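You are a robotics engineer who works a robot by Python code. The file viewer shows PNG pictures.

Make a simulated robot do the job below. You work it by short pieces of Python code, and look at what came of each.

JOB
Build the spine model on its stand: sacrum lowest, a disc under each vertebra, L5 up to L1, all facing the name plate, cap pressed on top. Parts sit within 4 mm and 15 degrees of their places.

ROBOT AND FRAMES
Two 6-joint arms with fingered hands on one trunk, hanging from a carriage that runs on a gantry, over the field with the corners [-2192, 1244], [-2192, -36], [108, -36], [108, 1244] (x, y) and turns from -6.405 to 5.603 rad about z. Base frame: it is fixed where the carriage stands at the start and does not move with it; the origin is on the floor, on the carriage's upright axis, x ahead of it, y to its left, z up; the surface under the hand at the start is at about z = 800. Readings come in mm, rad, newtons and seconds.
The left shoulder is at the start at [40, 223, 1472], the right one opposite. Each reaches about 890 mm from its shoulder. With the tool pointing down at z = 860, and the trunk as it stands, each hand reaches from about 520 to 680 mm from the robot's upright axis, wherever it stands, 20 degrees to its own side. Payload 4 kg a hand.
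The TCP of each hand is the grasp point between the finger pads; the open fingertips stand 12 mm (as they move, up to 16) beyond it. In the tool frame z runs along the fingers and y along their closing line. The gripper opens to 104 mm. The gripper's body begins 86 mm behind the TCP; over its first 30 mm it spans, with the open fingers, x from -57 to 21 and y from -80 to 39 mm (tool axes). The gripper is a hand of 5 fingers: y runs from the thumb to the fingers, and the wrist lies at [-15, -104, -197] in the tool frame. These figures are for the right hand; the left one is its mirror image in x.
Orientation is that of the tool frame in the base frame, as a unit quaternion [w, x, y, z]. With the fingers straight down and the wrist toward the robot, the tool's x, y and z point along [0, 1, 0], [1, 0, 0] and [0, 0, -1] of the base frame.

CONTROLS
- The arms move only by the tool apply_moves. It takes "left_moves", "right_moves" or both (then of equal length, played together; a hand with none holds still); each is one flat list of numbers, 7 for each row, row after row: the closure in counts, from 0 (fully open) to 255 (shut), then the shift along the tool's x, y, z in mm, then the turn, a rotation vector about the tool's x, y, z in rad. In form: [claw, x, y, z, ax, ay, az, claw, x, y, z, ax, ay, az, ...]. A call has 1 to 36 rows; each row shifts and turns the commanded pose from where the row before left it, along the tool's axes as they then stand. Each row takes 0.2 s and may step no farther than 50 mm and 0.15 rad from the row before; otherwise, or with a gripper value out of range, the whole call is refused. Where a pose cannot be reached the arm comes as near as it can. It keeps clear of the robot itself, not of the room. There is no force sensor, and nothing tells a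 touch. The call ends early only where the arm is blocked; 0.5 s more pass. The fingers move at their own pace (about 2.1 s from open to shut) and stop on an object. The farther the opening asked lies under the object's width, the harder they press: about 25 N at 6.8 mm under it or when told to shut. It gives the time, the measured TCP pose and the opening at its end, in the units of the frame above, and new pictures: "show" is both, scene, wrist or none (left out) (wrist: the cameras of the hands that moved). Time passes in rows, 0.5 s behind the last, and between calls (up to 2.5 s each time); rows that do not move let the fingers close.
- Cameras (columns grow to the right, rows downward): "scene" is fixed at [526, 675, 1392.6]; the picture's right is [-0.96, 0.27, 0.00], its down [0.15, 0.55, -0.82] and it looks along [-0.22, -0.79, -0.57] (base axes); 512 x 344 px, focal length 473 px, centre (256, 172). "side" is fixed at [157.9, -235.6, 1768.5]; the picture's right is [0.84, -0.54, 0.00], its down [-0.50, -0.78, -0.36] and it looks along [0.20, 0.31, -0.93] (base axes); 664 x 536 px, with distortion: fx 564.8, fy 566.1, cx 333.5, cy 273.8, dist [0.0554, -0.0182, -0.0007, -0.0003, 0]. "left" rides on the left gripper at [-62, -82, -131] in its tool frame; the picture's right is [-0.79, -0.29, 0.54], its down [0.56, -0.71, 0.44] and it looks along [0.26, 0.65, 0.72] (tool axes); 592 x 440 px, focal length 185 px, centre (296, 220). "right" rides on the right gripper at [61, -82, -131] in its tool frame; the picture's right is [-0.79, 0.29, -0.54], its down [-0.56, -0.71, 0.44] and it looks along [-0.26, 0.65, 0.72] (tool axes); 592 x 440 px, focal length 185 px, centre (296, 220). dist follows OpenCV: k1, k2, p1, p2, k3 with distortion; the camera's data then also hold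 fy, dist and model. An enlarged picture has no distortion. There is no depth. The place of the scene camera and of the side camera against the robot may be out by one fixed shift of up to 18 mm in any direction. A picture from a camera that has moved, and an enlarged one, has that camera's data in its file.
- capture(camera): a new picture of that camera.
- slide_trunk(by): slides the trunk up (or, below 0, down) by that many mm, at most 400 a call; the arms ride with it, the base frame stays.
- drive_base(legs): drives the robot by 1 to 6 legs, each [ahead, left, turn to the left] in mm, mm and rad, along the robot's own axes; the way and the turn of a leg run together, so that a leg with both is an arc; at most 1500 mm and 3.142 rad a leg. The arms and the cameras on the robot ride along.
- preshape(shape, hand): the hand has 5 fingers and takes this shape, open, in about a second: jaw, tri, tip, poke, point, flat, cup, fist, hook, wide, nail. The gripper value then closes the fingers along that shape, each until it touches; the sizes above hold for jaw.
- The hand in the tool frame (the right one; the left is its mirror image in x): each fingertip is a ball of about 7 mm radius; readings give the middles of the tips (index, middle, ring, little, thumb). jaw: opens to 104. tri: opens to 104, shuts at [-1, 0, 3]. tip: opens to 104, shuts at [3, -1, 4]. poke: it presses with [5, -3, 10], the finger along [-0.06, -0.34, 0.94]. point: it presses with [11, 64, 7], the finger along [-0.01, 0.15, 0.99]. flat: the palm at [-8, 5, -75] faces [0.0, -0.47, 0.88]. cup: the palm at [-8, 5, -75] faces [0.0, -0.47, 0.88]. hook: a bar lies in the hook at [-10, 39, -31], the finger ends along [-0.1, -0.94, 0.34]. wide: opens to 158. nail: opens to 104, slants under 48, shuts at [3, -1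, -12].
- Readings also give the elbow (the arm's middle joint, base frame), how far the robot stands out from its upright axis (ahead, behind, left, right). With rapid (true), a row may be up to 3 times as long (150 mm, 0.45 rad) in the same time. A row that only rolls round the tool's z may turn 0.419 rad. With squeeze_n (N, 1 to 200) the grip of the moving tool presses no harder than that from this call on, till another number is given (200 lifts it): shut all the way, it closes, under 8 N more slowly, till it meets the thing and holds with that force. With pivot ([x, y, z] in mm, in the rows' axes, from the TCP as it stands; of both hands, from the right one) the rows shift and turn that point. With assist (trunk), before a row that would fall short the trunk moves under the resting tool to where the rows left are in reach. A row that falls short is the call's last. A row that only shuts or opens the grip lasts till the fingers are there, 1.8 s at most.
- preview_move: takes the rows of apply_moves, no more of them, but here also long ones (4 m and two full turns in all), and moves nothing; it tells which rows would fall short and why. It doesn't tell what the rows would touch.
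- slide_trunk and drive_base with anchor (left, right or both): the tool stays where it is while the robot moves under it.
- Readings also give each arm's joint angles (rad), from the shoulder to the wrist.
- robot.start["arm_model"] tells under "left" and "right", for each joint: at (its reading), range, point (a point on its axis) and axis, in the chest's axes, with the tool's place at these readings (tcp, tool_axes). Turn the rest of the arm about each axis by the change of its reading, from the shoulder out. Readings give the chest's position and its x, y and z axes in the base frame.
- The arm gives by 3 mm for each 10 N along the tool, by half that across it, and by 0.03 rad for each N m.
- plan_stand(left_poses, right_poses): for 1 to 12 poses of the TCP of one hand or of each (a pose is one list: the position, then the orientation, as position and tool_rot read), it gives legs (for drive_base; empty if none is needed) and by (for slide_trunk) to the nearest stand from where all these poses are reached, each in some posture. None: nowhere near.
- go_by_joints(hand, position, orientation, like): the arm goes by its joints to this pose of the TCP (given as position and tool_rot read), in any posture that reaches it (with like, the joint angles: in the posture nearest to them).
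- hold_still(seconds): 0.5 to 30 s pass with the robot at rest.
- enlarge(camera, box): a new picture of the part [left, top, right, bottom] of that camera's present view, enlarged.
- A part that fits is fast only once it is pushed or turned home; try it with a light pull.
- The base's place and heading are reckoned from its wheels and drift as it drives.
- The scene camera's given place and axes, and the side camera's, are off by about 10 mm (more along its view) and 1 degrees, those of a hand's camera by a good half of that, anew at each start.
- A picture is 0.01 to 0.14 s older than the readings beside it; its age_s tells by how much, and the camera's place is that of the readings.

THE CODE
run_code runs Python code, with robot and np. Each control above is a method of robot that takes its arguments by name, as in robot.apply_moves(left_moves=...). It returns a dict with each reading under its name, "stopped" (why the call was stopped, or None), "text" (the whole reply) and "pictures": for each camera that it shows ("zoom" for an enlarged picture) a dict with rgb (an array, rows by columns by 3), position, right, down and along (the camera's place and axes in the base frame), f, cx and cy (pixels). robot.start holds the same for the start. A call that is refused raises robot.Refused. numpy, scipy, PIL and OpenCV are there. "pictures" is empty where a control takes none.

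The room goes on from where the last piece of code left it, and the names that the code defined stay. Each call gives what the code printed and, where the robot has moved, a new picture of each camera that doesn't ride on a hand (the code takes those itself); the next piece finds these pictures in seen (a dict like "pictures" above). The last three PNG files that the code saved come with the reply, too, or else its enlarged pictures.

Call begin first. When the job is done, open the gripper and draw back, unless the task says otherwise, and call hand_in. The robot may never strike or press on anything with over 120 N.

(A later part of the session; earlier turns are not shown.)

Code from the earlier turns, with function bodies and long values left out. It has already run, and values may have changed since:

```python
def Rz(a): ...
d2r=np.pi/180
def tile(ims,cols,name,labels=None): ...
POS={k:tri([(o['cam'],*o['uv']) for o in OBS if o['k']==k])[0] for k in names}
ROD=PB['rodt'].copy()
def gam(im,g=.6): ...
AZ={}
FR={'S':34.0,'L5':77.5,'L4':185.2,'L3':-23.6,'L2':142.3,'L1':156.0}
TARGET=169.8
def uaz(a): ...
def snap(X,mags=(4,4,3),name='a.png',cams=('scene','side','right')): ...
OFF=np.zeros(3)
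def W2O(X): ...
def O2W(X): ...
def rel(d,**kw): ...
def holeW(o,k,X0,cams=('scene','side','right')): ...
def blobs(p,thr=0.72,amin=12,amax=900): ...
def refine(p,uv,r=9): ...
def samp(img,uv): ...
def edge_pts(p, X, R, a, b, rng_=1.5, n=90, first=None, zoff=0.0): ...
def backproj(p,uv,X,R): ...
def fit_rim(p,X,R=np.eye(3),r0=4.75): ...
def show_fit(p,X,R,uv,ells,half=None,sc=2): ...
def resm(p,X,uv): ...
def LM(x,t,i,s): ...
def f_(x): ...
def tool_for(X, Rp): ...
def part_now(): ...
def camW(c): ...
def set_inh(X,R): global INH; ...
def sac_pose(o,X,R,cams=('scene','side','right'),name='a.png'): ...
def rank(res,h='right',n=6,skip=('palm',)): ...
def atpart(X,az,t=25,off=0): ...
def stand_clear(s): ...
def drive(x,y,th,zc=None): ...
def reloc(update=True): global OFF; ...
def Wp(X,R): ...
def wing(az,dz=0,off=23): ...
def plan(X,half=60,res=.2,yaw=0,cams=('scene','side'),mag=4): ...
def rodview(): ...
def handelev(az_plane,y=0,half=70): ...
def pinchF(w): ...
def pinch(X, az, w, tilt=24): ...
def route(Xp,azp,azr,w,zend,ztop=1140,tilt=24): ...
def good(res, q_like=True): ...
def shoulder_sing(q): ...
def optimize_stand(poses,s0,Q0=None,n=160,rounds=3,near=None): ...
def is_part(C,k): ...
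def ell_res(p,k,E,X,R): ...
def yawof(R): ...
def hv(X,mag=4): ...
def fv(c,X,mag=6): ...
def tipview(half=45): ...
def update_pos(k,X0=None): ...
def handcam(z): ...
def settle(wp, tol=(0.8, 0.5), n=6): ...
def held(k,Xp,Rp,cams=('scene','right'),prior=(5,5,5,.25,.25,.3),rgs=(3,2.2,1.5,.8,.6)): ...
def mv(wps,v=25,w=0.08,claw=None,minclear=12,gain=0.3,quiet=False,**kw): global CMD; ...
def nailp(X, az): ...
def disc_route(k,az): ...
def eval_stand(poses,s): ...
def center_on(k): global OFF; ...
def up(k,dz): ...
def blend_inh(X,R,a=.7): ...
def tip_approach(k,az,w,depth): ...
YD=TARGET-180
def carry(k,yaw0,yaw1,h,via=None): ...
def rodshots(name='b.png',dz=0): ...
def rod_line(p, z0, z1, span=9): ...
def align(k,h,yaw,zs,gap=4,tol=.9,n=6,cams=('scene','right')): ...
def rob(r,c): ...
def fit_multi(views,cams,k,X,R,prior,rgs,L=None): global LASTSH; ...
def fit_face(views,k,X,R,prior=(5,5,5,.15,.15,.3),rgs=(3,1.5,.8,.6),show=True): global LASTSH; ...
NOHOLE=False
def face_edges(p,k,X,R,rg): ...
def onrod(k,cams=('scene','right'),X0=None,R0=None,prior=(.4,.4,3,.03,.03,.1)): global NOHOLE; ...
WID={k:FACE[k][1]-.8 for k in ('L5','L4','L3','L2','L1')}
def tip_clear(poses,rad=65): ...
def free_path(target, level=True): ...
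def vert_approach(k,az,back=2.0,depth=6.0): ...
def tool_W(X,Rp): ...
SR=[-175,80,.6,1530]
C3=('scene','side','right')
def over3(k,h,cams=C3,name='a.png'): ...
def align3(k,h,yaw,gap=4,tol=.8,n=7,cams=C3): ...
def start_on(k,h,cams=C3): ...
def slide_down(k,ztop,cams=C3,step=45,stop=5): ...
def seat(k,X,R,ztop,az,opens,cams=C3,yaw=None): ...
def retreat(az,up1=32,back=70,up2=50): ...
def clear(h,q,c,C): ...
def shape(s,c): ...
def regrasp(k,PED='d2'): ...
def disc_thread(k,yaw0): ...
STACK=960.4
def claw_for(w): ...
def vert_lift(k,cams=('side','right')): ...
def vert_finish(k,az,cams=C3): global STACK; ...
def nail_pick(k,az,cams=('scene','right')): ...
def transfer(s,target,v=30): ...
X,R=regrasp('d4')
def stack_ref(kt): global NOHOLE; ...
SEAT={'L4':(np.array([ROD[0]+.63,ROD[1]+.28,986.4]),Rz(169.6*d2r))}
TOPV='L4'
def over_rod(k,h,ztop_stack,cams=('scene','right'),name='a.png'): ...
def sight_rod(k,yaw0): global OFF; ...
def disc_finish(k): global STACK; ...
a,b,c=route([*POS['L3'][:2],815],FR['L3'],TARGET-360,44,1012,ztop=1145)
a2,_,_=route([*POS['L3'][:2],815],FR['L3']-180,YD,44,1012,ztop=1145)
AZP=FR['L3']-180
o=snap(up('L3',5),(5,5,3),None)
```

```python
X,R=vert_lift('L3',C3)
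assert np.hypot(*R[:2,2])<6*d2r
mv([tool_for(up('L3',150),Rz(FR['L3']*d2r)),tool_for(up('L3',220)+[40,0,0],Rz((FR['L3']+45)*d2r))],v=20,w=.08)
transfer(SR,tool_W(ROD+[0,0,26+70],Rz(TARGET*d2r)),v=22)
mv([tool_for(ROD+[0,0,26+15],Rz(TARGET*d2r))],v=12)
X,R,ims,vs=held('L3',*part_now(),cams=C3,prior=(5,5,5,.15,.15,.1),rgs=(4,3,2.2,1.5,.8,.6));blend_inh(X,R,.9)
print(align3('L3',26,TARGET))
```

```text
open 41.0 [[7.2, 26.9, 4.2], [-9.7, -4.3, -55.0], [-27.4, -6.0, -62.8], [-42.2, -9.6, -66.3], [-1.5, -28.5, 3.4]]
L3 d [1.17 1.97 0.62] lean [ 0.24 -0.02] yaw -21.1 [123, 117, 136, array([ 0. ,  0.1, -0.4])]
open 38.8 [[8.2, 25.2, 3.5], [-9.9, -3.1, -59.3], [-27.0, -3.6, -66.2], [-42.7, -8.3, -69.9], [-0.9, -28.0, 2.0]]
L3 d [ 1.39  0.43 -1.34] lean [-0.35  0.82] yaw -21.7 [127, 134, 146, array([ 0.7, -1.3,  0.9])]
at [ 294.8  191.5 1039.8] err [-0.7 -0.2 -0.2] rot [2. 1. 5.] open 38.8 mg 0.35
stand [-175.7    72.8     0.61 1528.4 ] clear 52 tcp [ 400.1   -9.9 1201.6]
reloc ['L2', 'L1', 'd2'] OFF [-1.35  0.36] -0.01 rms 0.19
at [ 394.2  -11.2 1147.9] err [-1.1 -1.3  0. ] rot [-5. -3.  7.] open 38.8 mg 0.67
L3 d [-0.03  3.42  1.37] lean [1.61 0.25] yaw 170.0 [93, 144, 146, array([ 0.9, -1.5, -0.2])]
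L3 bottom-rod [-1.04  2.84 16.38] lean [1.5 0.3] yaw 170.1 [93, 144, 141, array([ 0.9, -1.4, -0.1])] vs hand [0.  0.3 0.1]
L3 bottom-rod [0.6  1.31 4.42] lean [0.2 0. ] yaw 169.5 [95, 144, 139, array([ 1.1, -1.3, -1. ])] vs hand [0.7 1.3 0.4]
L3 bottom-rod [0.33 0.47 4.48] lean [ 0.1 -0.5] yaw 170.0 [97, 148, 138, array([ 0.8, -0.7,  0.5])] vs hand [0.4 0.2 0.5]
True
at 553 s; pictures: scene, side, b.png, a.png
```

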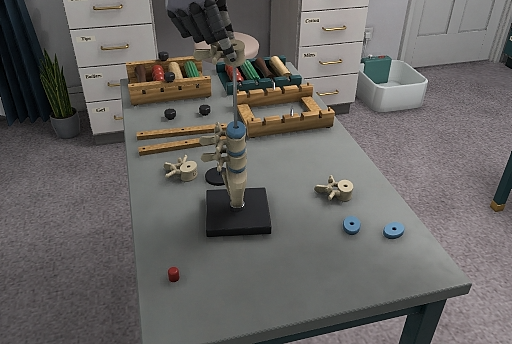

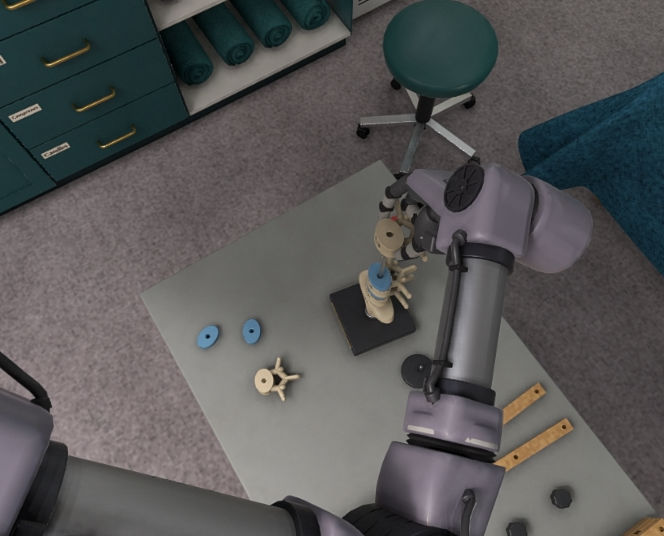

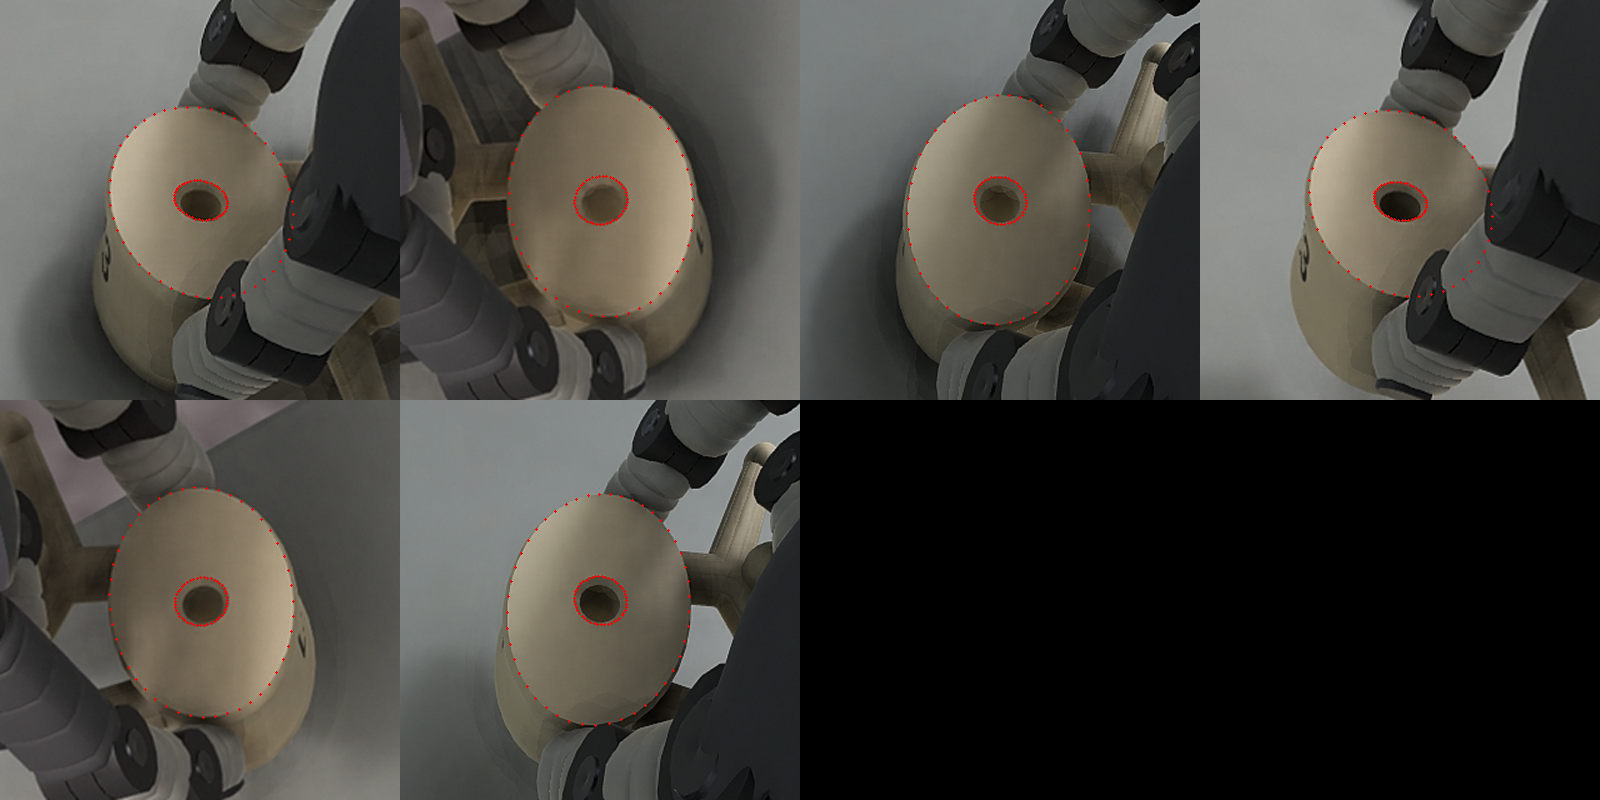

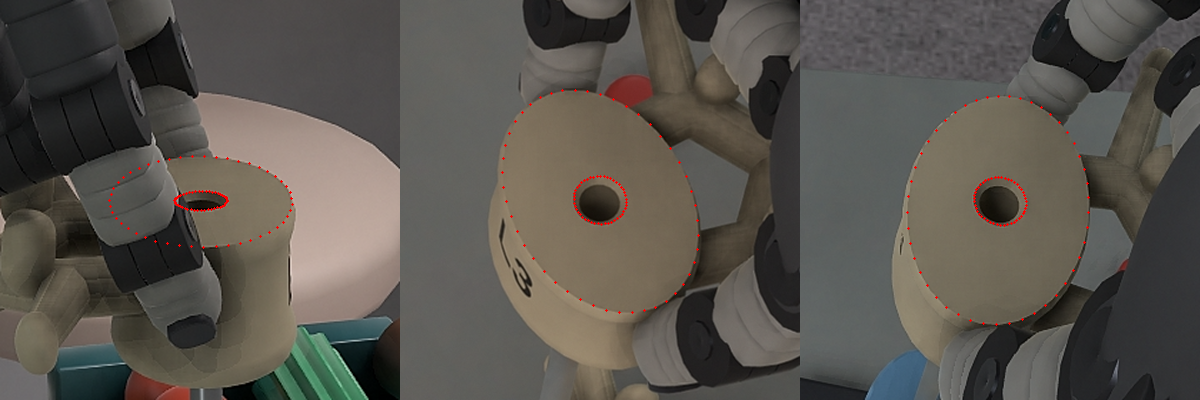

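```python
vert_finish('L3',YD)
X,R,_=onrod('L3',cams=('scene','side'),X0=[*ROD[:2],STACK],R0=Rz(TARGET*d2r));SEAT['L3']=(X,R);TOPV='L3'
update_pos('d2');PAZ=AZ['d2']-90;print(update_pos('d3') and 0)
k='d3';a,b=disc_route(k,AZ[k]-90);a[-1]=nailp([*POS['d2'][:2],818],PAZ);b[0]=pinch(up('d2',6),PAZ,32)
a2,b2,c2=route([*POS['d2'][:2],814],PAZ,TARGET-270,32,1030)
for s in ([-208,620,-.32,1365],[-230,590,-.25,1390]): print(s,eval_stand(a+b,s),eval_stand(a2+b2+c2,s))
B=optimize_stand(a+a2+b2+c2,[-208,600,-.3,1380],n=220)
```

```text
L3 bottom-rod [-0.86  0.56 -4.34] lean [-0.1 -0.4] yaw 169.9 [95, 154, 145, array([ 2. , -0.2, -0.2])] vs hand [-1.   0.3  0.5]
L3 bottom-rod [ -0.09   0.82 -17.27] lean [-0.7 -0.2] yaw 169.8 [92, 150, 143, array([ 1.4, -0.4, -0.7])] vs hand [-0.5  0.7  0.6]
L3 top z 1074.4 (expected 1074.3) xy [-0.46  0.53] lean [-0.2 -0.3] yaw 169.5 [51, 95, 87, array([ 0.9, -1.4, -0.3])]
L3 top z 1029.0 (expected 1029.3) xy [-0.68 -0.04] lean [ 0.  -0.4] yaw 169.9 [56, 93, 90, array([ 0.5,  0. , -0.9])]
L3 top z 1027.3 (expected 1027.4) xy [-0.71  0.14] lean [-0.3 -0.3] yaw 170.0 [53, 94, 92, array([ 0.7,  0.4, -0.5])]
at [ 394.9  -13.3 1017.8] err [-0.2  0.7  1.3] rot [ 6.  2. -1.] open 38.7 mg 0.72
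L3 top z 1022.4 (expected 1022.2) xy [-0.69  0.03] lean [-0.1 -0.2] yaw 170.0 [51, 96, 87, array([ 0.6, -1.1, -0.1])]
open 50.0 [[7.5, 31.8, 5.4], [-9.8, -4.6, -48.4], [-26.1, -6.8, -56.9], [-41.7, -10.5, -63.6], [0.2, -33.0, 3.2]]
open 55.8 [[8.7, 34.5, 5.1], [-10.1, -3.8, -48.5], [-26.1, -6.4, -55.1], [-42.1, -9.0, -61.0], [-0.2, -35.9, 3.8]]
at [ 467.5  -27.7 1096.9] err [ 0.6 -0.8 -1.6] rot [ 5.  6. -0.] open 55.9 mg 0.54
L3 top z 1022.4 (expected 1022.4) xy [-0.55  0.09] lean [0. 0.] yaw 170.2 [102, 88, array([0., 0., 0.])]
L3 top z 1022.4 (expected 1022.4) xy [-0.55  0.09] lean [0.1 0. ] yaw 170.2 [102, 86, array([0., 0., 0.])]
d2 moved [-0.01 -0.02 -0.  ] az -26.8 [159]
d3 moved [-0.1  -0.16 -0.  ] az -66.5 [161]
0
[-208, 620, -0.32, 1365] (np.float64(0.48), 30, np.float64(0.39)) None
[-230, 590, -0.25, 1390] (np.float64(0.46), 28, np.float64(0.38)) None
stand [-133.38  581.47   -0.3  1375.99] score 0.42 margin 0.42 clear 29 sv 0.22 [-0.2   0.07  1.62 -0.54 -1.12  1.21] [ 0.8   0.44  1.    0.78 -1.3  -0.05]
at 566 s; pictures: scene, side, a.png
```

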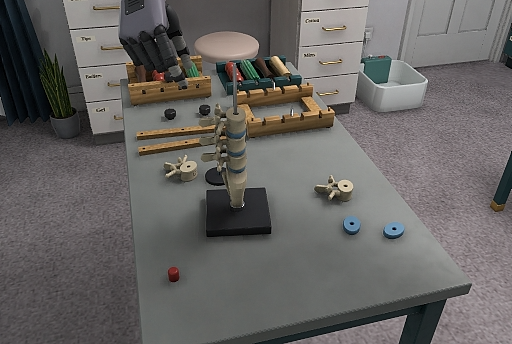

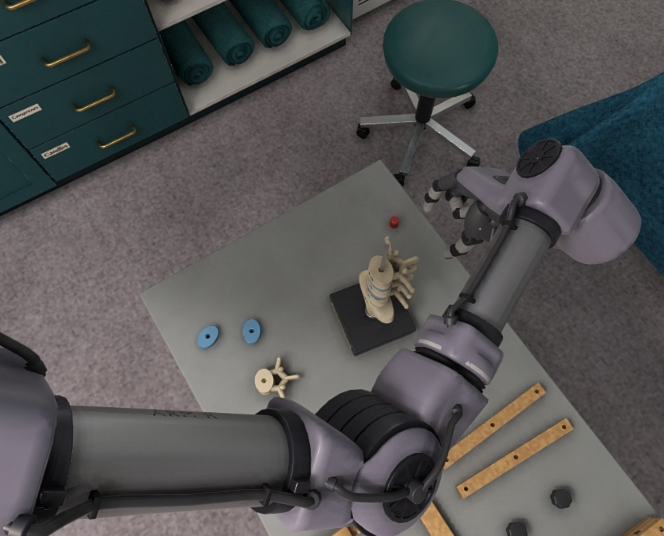

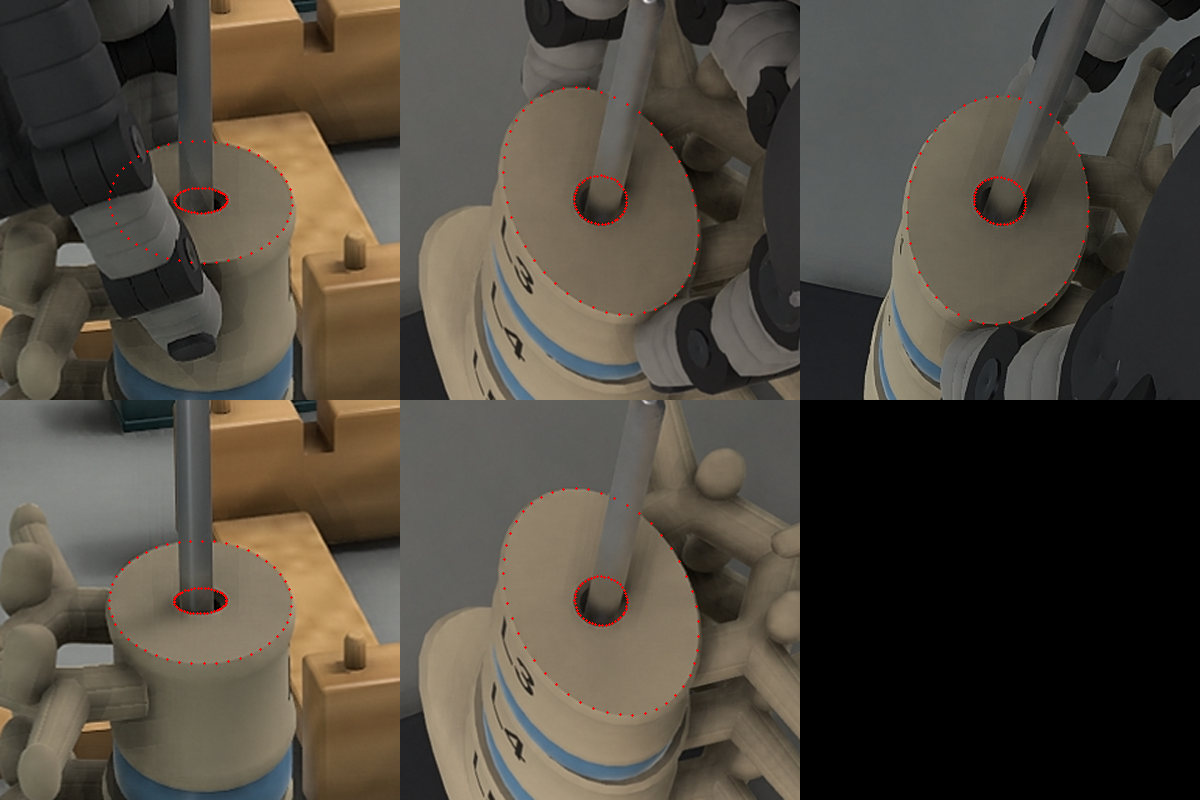

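```python
SD3=[-140,578,-.3,1385];print(eval_stand(a+a2+b2+c2,SD3))
transfer(SD3,nailp([170,90,1000],-135))
X,R=nail_pick('d3',AZ['d3']-90,('right',))
```

```text
(np.float64(0.43), 29, np.float64(0.26))
stand [-130.    575.6    -0.31 1385.9 ] clear 28 tcp [ 167.8   80.4 1034.3]
reloc ['L1', 'd2', 'd3'] OFF [0.34 4.33] -0.08 rms 0.19
open 41.6 [[8.4, 27.0, -12.0], [-9.4, -4.2, -46.9], [-26.1, -6.4, -55.1], [-42.1, -9.0, -61.0], [-0.1, -30.0, -13.0]]
reloc ['L1'] OFF [1.61 1.99] -0.08 rms 0.0
d3 seen at [ 0.21 -0.62  0.  ] yaw -0.6 [113]
d3 seen at [-0.71  0.77  0.  ] yaw 0.1 [136]
d3 seen at [ 1.03  2.03 -0.  ] yaw -0.4 [118]
at [117.2 112.7 798.8] err [2.4 1.9 1.4] rot [ 2. -2. -3.] open 42.0 mg 0.44
at [115.4 111.8 795.2] err [0.6 1.  0. ] rot [ 0.  0. -3.] open 42.0 mg 0.44
open 29.0 [[8.0, 18.9, -12.1], [-10.3, -4.3, -51.4], [-25.8, -6.7, -58.4], [-42.2, -8.9, -65.0], [0.4, -22.9, -14.3]]
d3 d [-2.19  0.92  0.03] lean [-0.8   0.37] yaw -64.9 [113, array([-0.5,  0.2,  0.3])]
at [116.  113.  827.2] err [1.2 2.2 0. ] rot [ 2.  0. -1.] open 27.3 mg 0.44
d3 d [-1.36 -0.38  0.05] lean [-0.59 -0.82] yaw -64.3 [100, array([-0.3, -0.1,  0.4])]
at 590 s; pictures: scene, side, a.png
```

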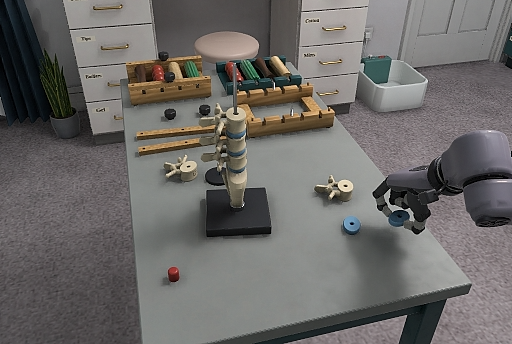

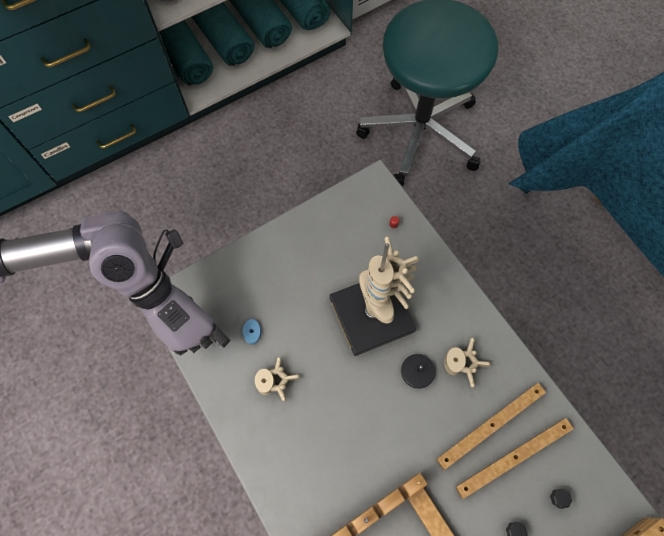

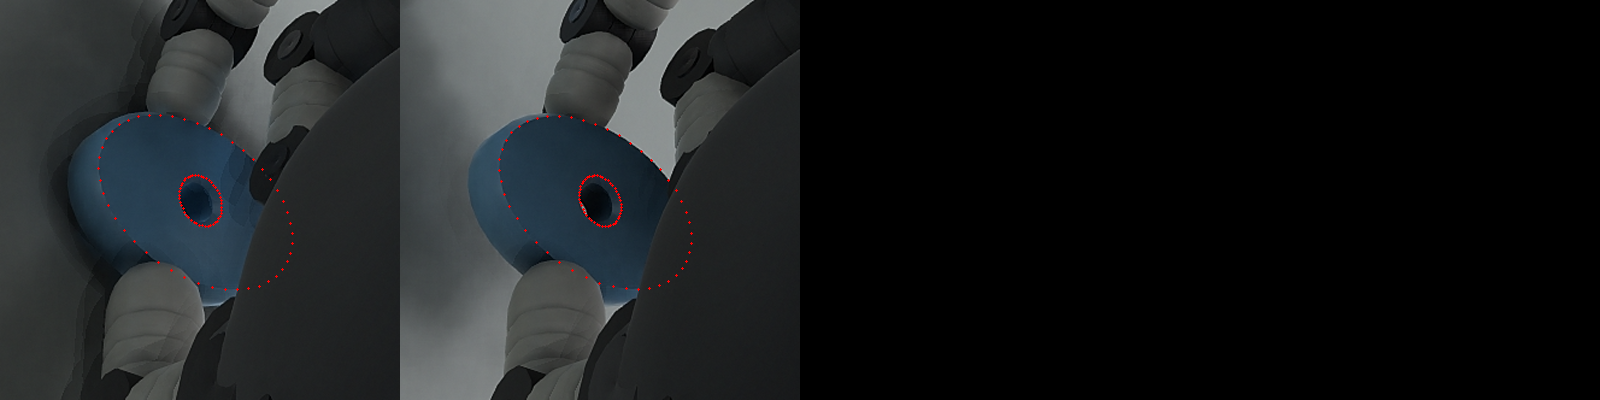

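```python
mv([tool_for(up('d3',75),Rz(AZ['d3']*d2r)),tool_for(up('d2',80),Rz(AZ['d2']*d2r))],v=15)
X,R,ims,vs=held('d3',*part_now(),rgs=(4,3,2.2,1.5,.8,.6));blend_inh(X,R,.8)
assert np.hypot(*R[:2,2])<6*d2r
X,R=regrasp('d3')
```

```text
at [190.6  77.  875.6] err [ 0.4 -0.2  0.4] rot [0. 5. 0.] open 27.3 mg 0.43
d3 d [ 1.98 -0.2   0.22] lean [ 0.32 -0.56] yaw -25.8 [127, 101, array([-0.6, -0.6,  0.9])]
d3 d [ 0.07  0.57 -2.24] lean [-2.42  1.67] yaw -27.1 [134, 106, array([-0.6, -1.4,  1.2])]
at [188.1  77.9 807.4] err [-0.1  0.8  0.6] rot [ 3.  2. -3.] open 26.7 mg 0.58
open 36.8 [[8.6, 23.8, -12.0], [-10.2, -3.3, -48.2], [-26.4, -7.4, -56.0], [-42.4, -9.7, -63.2], [-0.7, -26.6, -12.9]]
open 41.3 [[8.3, 28.3, -12.0], [-9.5, -3.8, -47.6], [-26.4, -7.4, -56.0], [-41.5, -10.4, -61.3], [1.2, -29.1, -12.7]]
open 40.9 [[7.5, 27.4, 4.7], [-9.5, -3.8, -47.6], [-25.8, -7.4, -54.5], [-41.5, -10.4, -61.3], [-0.9, -27.8, 3.2]]
d3 moved [ 0.36  0.73 -0.  ] az -28.4 [157]
at [185.5  77.6 851.1] err [-1.4  1.2  0.9] rot [ 3. -3. -4.] open 41.2 mg 0.66
at [187.  75. 833.] err [ 0.1 -1.4  0.8] rot [-2.  1.  2.] open 41.2 mg 0.83
d3 seen at [ 0.26 -1.4   0.  ] yaw -0.1 [95]
at [187.3  75.2 817.8] err [ 0.2 -0.1  1.1] rot [ 2.  1. -4.] open 41.2 mg 0.82
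d3 seen at [-0.34 -0.36  0.  ] yaw 0.6 [78]
settled 3 [-0.2  0.4 -0.5]
open 28.5 [[7.2, 21.9, 4.6], [-9.6, -4.3, -50.4], [-26.6, -7.0, -58.9], [-41.0, -9.6, -64.7], [-0.2, -19.6, 2.4]]
d3 d [ 2.04 -2.15  0.21] lean [ 0.25 -0.8 ] yaw -26.2 [134, 99, array([-0.3, -0.9,  0.7])]
d3 d [-0.27 -0.07 -0.82] lean [-0.48 -0.3 ] yaw -26.5 [123, 103, array([-0.8, -0. ,  0.1])]
at 610 s; pictures: scene, side, a.png
```

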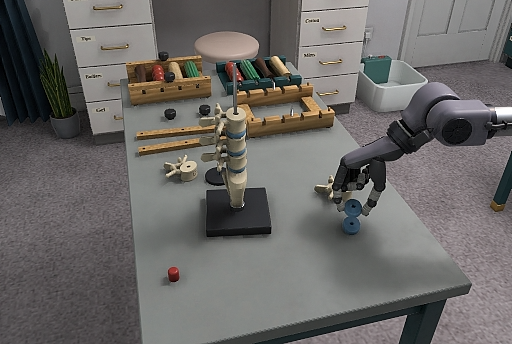

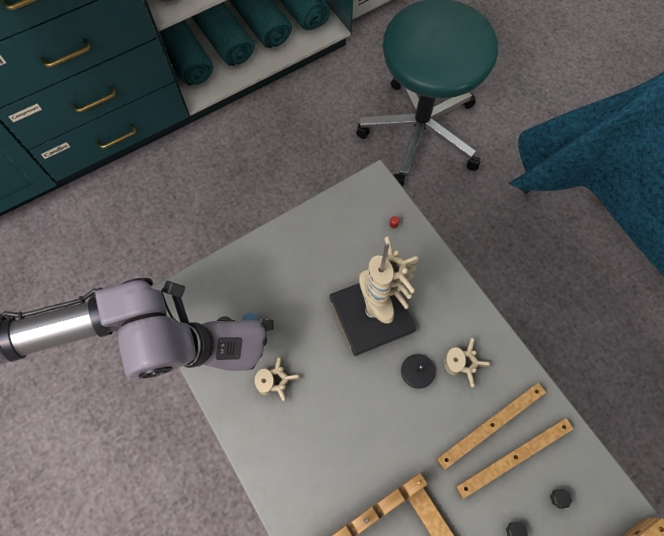

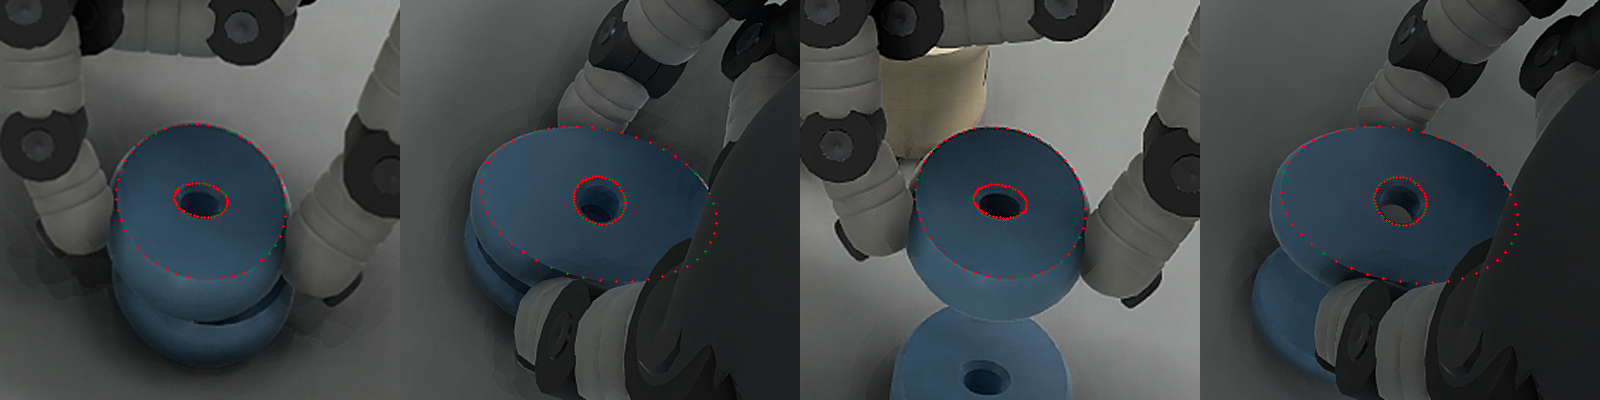

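```python
sight_rod('d3',yawof(R))
print(align('d3',10,YD,STACK))
```

```text
at [ 381.4  -45.8 1141.9] err [1.7 0.  0.5] rot [-0.  4. -1.] open 27.9 mg 0.42
rod offset 0.2 slope 0.000 q 2.8; stack offset 0.1 n 84
at [ 385.5  -11.3 1129.3] err [-0.2  1.3 -0.1] rot [-3.  5.  7.] open 27.9 mg 0.5
d3 bottom-rod [0.36 0.61 9.92] lean [ 0.2 -0.3] yaw -10.7 [115, 105] | ref 0.8 n 72
d3 bottom-rod [1.7  0.15 4.68] lean [-0.7  0.1] yaw -10.9 [126, 112] | ref 2.3 n 69
d3 bottom-rod [0.5  0.66 4.09] lean [-0.2 -0.1] yaw -10.4 [117, 111] | ref 1.6 n 71
True
at 619 s; pictures: scene, side, b.png, a.png
```

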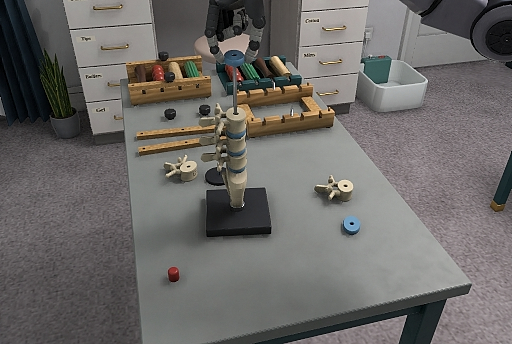

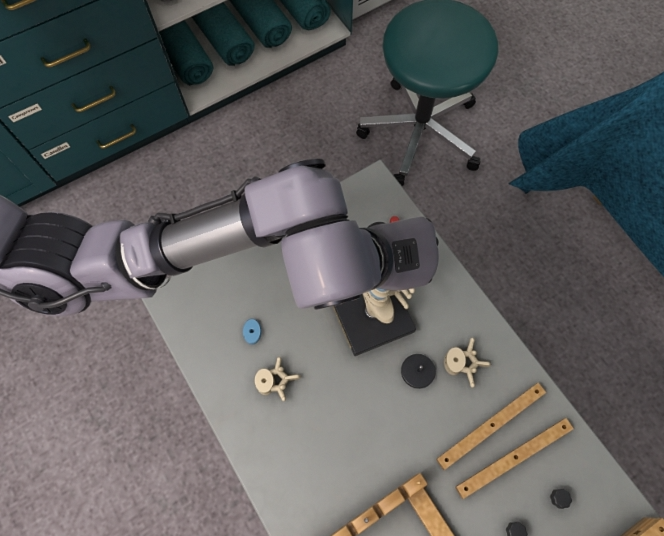

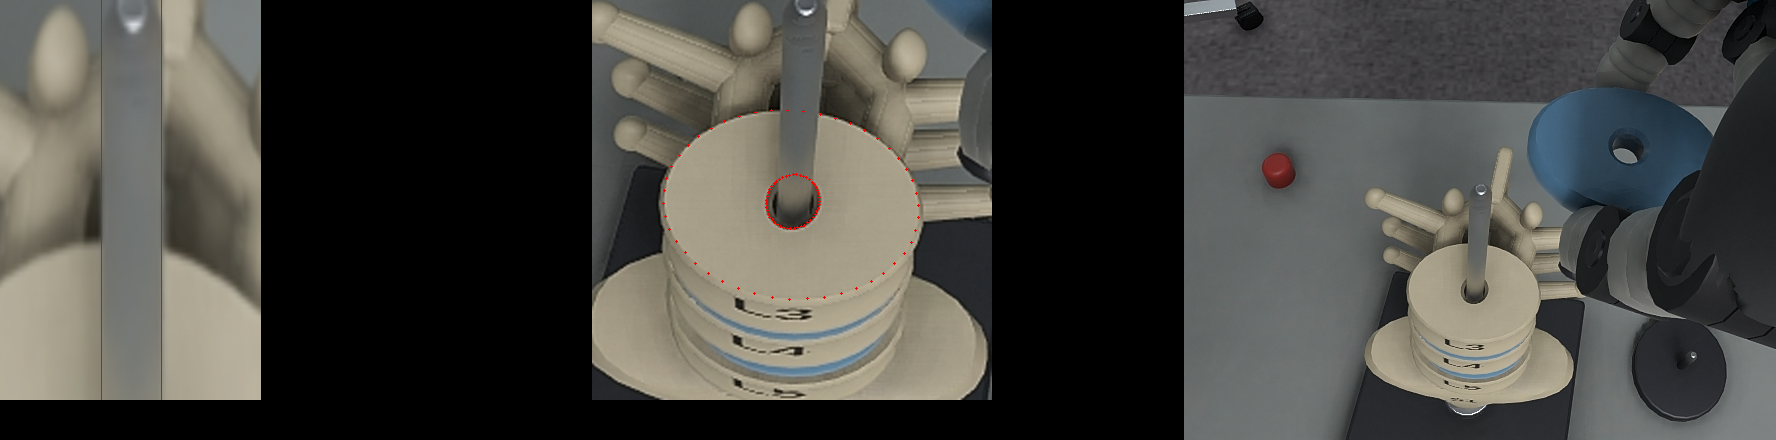

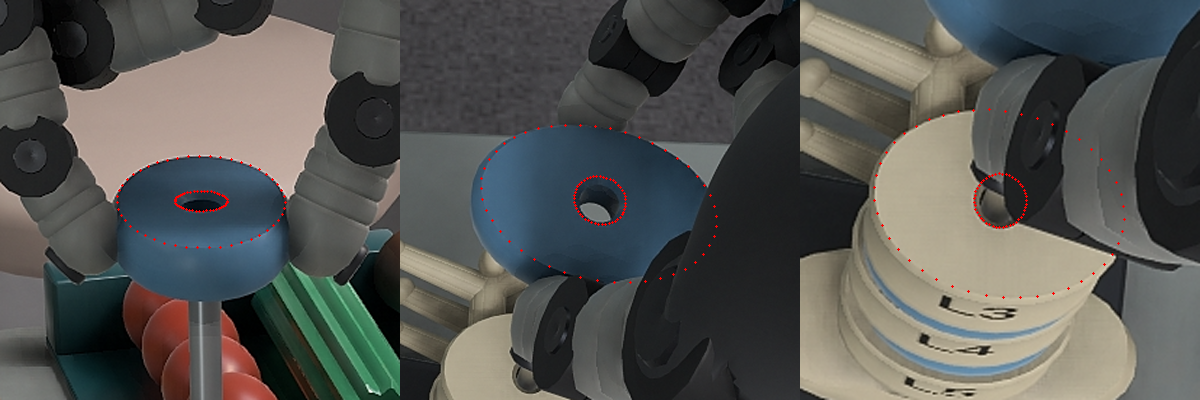

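```python
disc_finish('d3')
a,b,c=route([*POS['L2'][:2],817],FR['L2']-180,YD,41,1048,ztop=1145)
print(eval_stand(a,SR),eval_stand(a+b+c,SR));Bp=optimize_stand(a,[-80,80,.3,1450],n=220);Ball=optimize_stand(a+b+c,[-120,60,.45,1480],n=220)
```

```text
d3 bottom-rod [ 0.53  0.08 -5.68] lean [-0.4  0. ] yaw -10.9 [128, 102] | ref 2.4 n 67
d3 top z 1101.4 (expected 1101.7) xy [ 0.4  -0.13] lean [ 0. -0.] yaw -10.1 [70, 55, array([-1.2, -0.2, -0.4])]
d3 top z 1057.2 (expected 1056.7) xy [ 0.13 -0.04] lean [-0.2 -0. ] yaw -10.3 [71, 55, array([-1.4,  0.3, -0.4])]
d3 top z 1038.4 (expected 1038.4) xy [-0.11 -0.13] lean [-0.2 -0.3] yaw -10.3 [68, 60, array([-1.8, -1.7, -0.1])]
at [ 385.   -11.3 1031.9] err [0.5 1.5 1.2] rot [-2. -3.  1.] open 27.9 mg 0.71
d3 top z 1033.3 (expected 1032.8) xy [ 0.05 -0.08] lean [ 0.3 -0.8] yaw -11.1 [70, 52, array([-1.6, -0.8,  1.1])]
open 30.2 [[8.4, 22.7, 5.2], [-10.1, -2.5, -57.0], [-27.2, -5.3, -63.9], [-42.5, -8.4, -68.7], [0.2, -22.2, 2.7]]
open 37.2 [[8.3, 24.7, 3.9], [-9.7, -3.5, -48.9], [-25.4, -6.8, -57.3], [-41.4, -10.8, -62.9], [-0.4, -27.0, 3.1]]
at [ 370.9  -84.6 1109.9] err [-0.7  0.1  1.2] rot [-0. -2. -0.] open 37.2 mg 0.63
d3 top z 1032.0 (expected 1032.4) xy [ 0.48 -0.15] lean [ 0.1 -0.1] yaw -10.9 [92, 79, array([-2.1, -0.2, -0.1])]
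None None
stand [ -92.64   58.79    0.35 1391.05] score 0.74 margin 0.74 clear 70 sv 0.32 [ 0.17  0.56  1.19  1.26 -1.17 -0.67] [ 0.02  0.92  1.77  1.45 -1.21 -0.17]
stand [ -51.87  170.4     0.25 1424.46] score 0.32 margin 0.32 clear 70 sv 0.15 [ 0.33  0.59  0.78  1.35 -1.25 -1.06] [ 0.1   0.67  1.98  1.41 -1.69 -0.39]
at 630 s; pictures: scene, side, a.png
```

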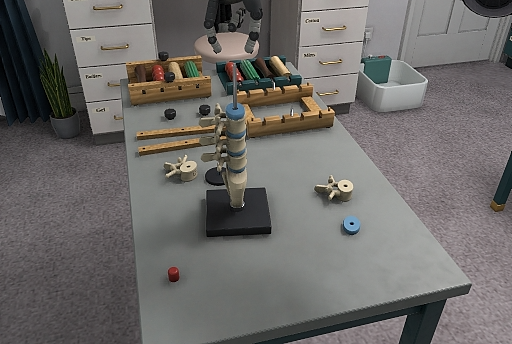

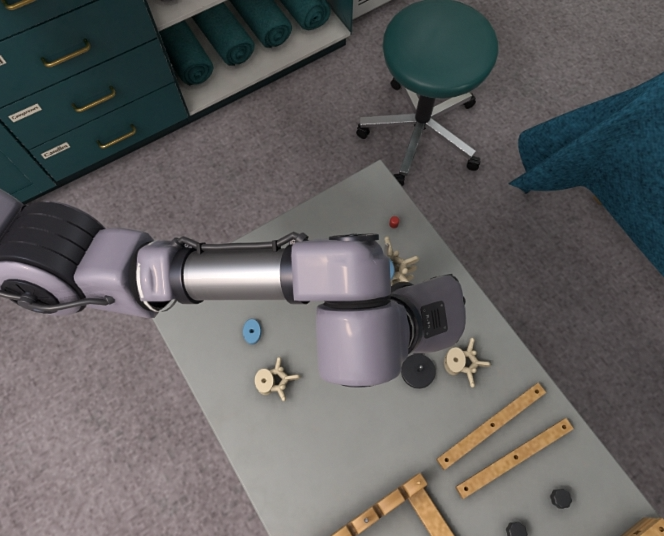

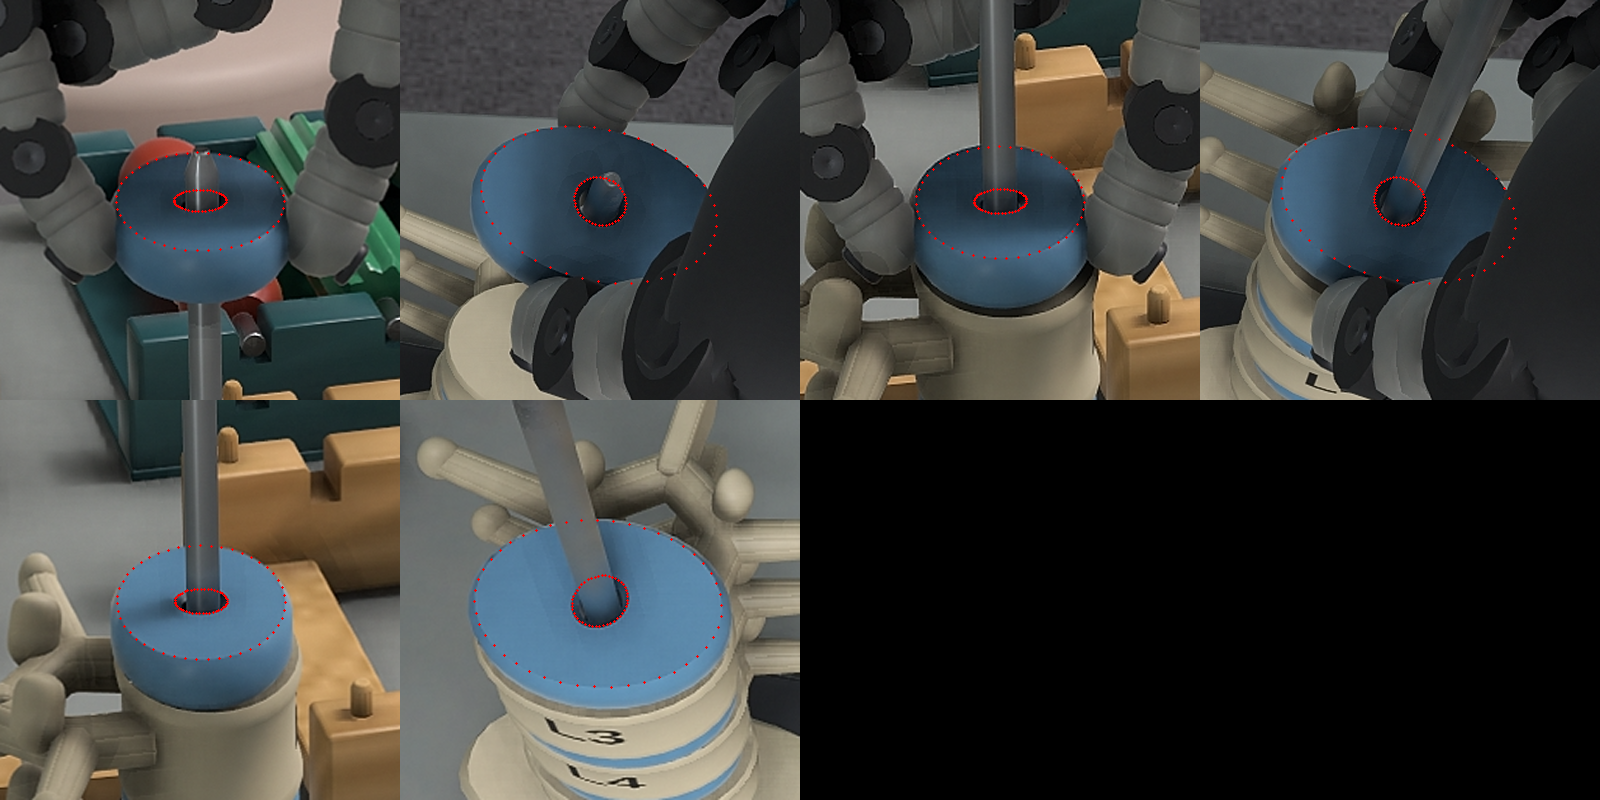

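```python
S_=[-80,50,.35,1460];print(eval_stand(a,S_))
AZP=FR['L2']-180
transfer(S_,pinch([*POS['L2'][:2],1020],AZP,41))
shape('tip',claw_for(WID['L2']))
mv(free_path(Wp(*pinch(up('L2',70),AZP,41))),v=25)
center_on('L2');ims=vert_approach('L2',AZP)
o=snap(up('L2',5),(5,5,3),None)
tile([gam(o[c]['rgb'],.8) for c in o],3,'a.png')
```

```text
(np.float64(0.41), 70, np.float64(0.21))
stand [ -82.8    59.      0.35 1463.2 ] clear 113 tcp [ 463.2 -156.1 1022. ]
reloc ['L2', 'L1', 'd2'] OFF [-0.42  2.43] -0.03 rms 0.38
open 52.3 [[9.7, 33.2, 4.0], [-9.9, -4.3, -46.8], [-25.9, -8.0, -54.6], [-42.2, -9.6, -62.7], [-0.2, -35.6, 2.6]]
at [ 463.1 -162.3  894.7] err [-0.7  0.9 -1.3] rot [3. 1. 2.] open 52.2 mg 0.82
L2 seen at [-1.47 -1.14  0.  ] yaw -1.3 [72]
at [ 463.6 -166.2  856.4] err [-0.6 -0.9  0.4] rot [3. 2. 0.] open 52.2 mg 0.85
L2 seen at [ 0.09 -1.46  0.  ] yaw 0.2 [107]
at [ 464. -168.  840.] err [-0.3 -1.5  2. ] rot [ 2. -0.  0.] open 52.2 mg 0.87
L2 seen at [ 0.69 -0.15  0.  ] yaw 0.5 [129]
at [ 462.7 -167.6  820.1] err [-2.1 -1.   0.1] rot [3. 2. 0.] open 52.2 mg 0.74
L2 seen at [0.03 1.27 0.  ] yaw 0.7 [131]
settled 3 [-0.1  0.4 -0.2]
at 648 s; pictures: scene, side, a.png
```

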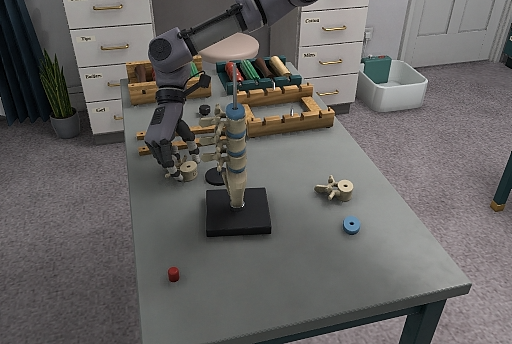

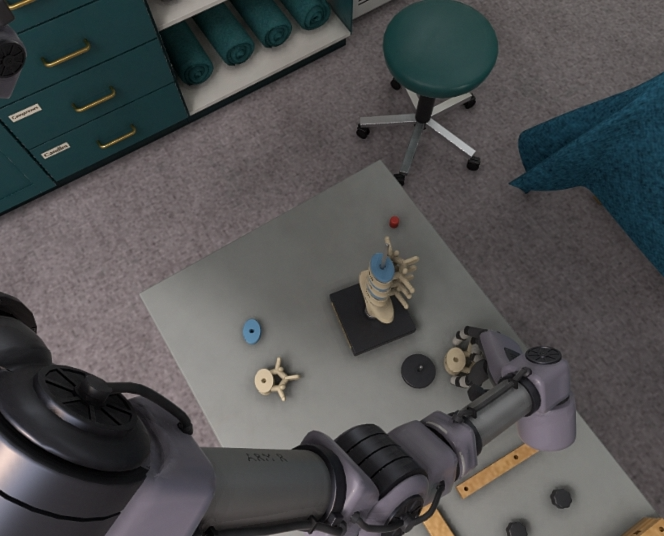

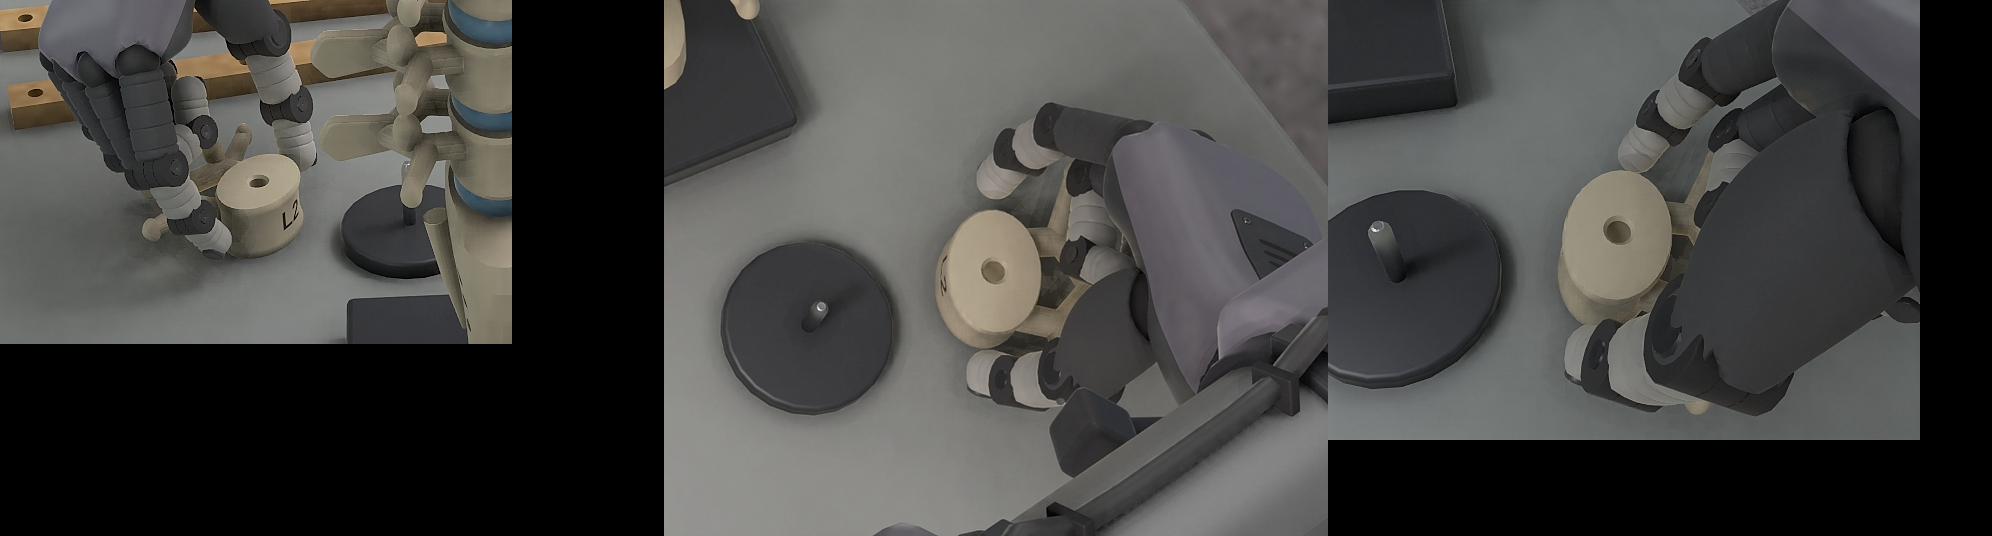

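```python
def tip_clear(poses,rad=65):
    rt=W2O(ROD);m=1e9
    for p,R in poses:
        dxy=np.hypot(*(p-rt)[:2]);m=min(m,max(dxy-rad,p[2]-30-rt[2]),max(dxy-135,p[2]-45-STACK),p[2]-850)
    return m
X,R=vert_lift('L2',C3)
assert np.hypot(*R[:2,2])<6*d2r
mv([tool_for(up('L2',240),Rz(FR['L2']*d2r))],v=20)
transfer(SR,tool_W(ROD+[0,0,26+70],Rz(TARGET*d2r)),v=22)
mv([tool_for(ROD+[0,0,26+15],Rz(TARGET*d2r))],v=12)
X,R,ims,vs=held('L2',*part_now(),cams=C3,prior=(5,5,5,.15,.15,.1),rgs=(4,3,2.2,1.5,.8,.6));blend_inh(X,R,.9)
print(align3('L2',26,TARGET))
```

```text
open 40.6 [[7.7, 25.3, 3.8], [-9.6, -3.1, -53.8], [-25.9, -7.2, -61.8], [-41.9, -10.1, -67.1], [-0.3, -28.1, 2.2]]
L2 d [1.15 0.7  0.66] lean [0.95 0.  ] yaw 143.9 [141, 123, 130, array([-1. , -0.4,  0.2])]
open 39.4 [[7.7, 25.3, 3.8], [-10.0, -2.4, -59.2], [-27.6, -4.7, -66.0], [-43.0, -7.7, -70.2], [-1.4, -27.1, 3.2]]
L2 d [-0.43  0.47  0.58] lean [ 2.81 -2.25] yaw 142.8 [134, 148, 152, array([-0.4, -0.1,  1.4])]
at [ 461.6 -165.6 1059.9] err [-2.5  1.1  0.7] rot [-0.  3.  1.] open 39.9 mg 0.69
stand [-174.1   81.6    0.6 1526.7] clear 51 tcp [ 393.2  -12.1 1202.8]
reloc ['L1', 'd2'] OFF [0.27 0.46] 0.03 rms 0.2
at [ 396.1  -15.1 1146.4] err [ 1.2 -1.3 -0.4] rot [-0. -5. -5.] open 39.9 mg 0.61
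L2 d [ 2.3  -1.58 -0.02] lean [ 1.91 -0.65] yaw 169.0 [78, 156, 147, array([-0. ,  0.3, -0.8])]
L2 bottom-rod [ 1.72 -1.58 14.88] lean [ 2.  -0.7] yaw 169.0 [80, 153, 146, array([ 0. ,  0.3, -0.8])] vs hand [ 0.2 -0.1 -0. ]
L2 bottom-rod [-0.35 -0.42  2.89] lean [ 0.2 -0.2] yaw 170.5 [72, 155, 147, array([-0.1, -0.1, -0.1])] vs hand [-0.3 -0.5 -1.1]
True
at 663 s; pictures: scene, side, b.png, a.png
```

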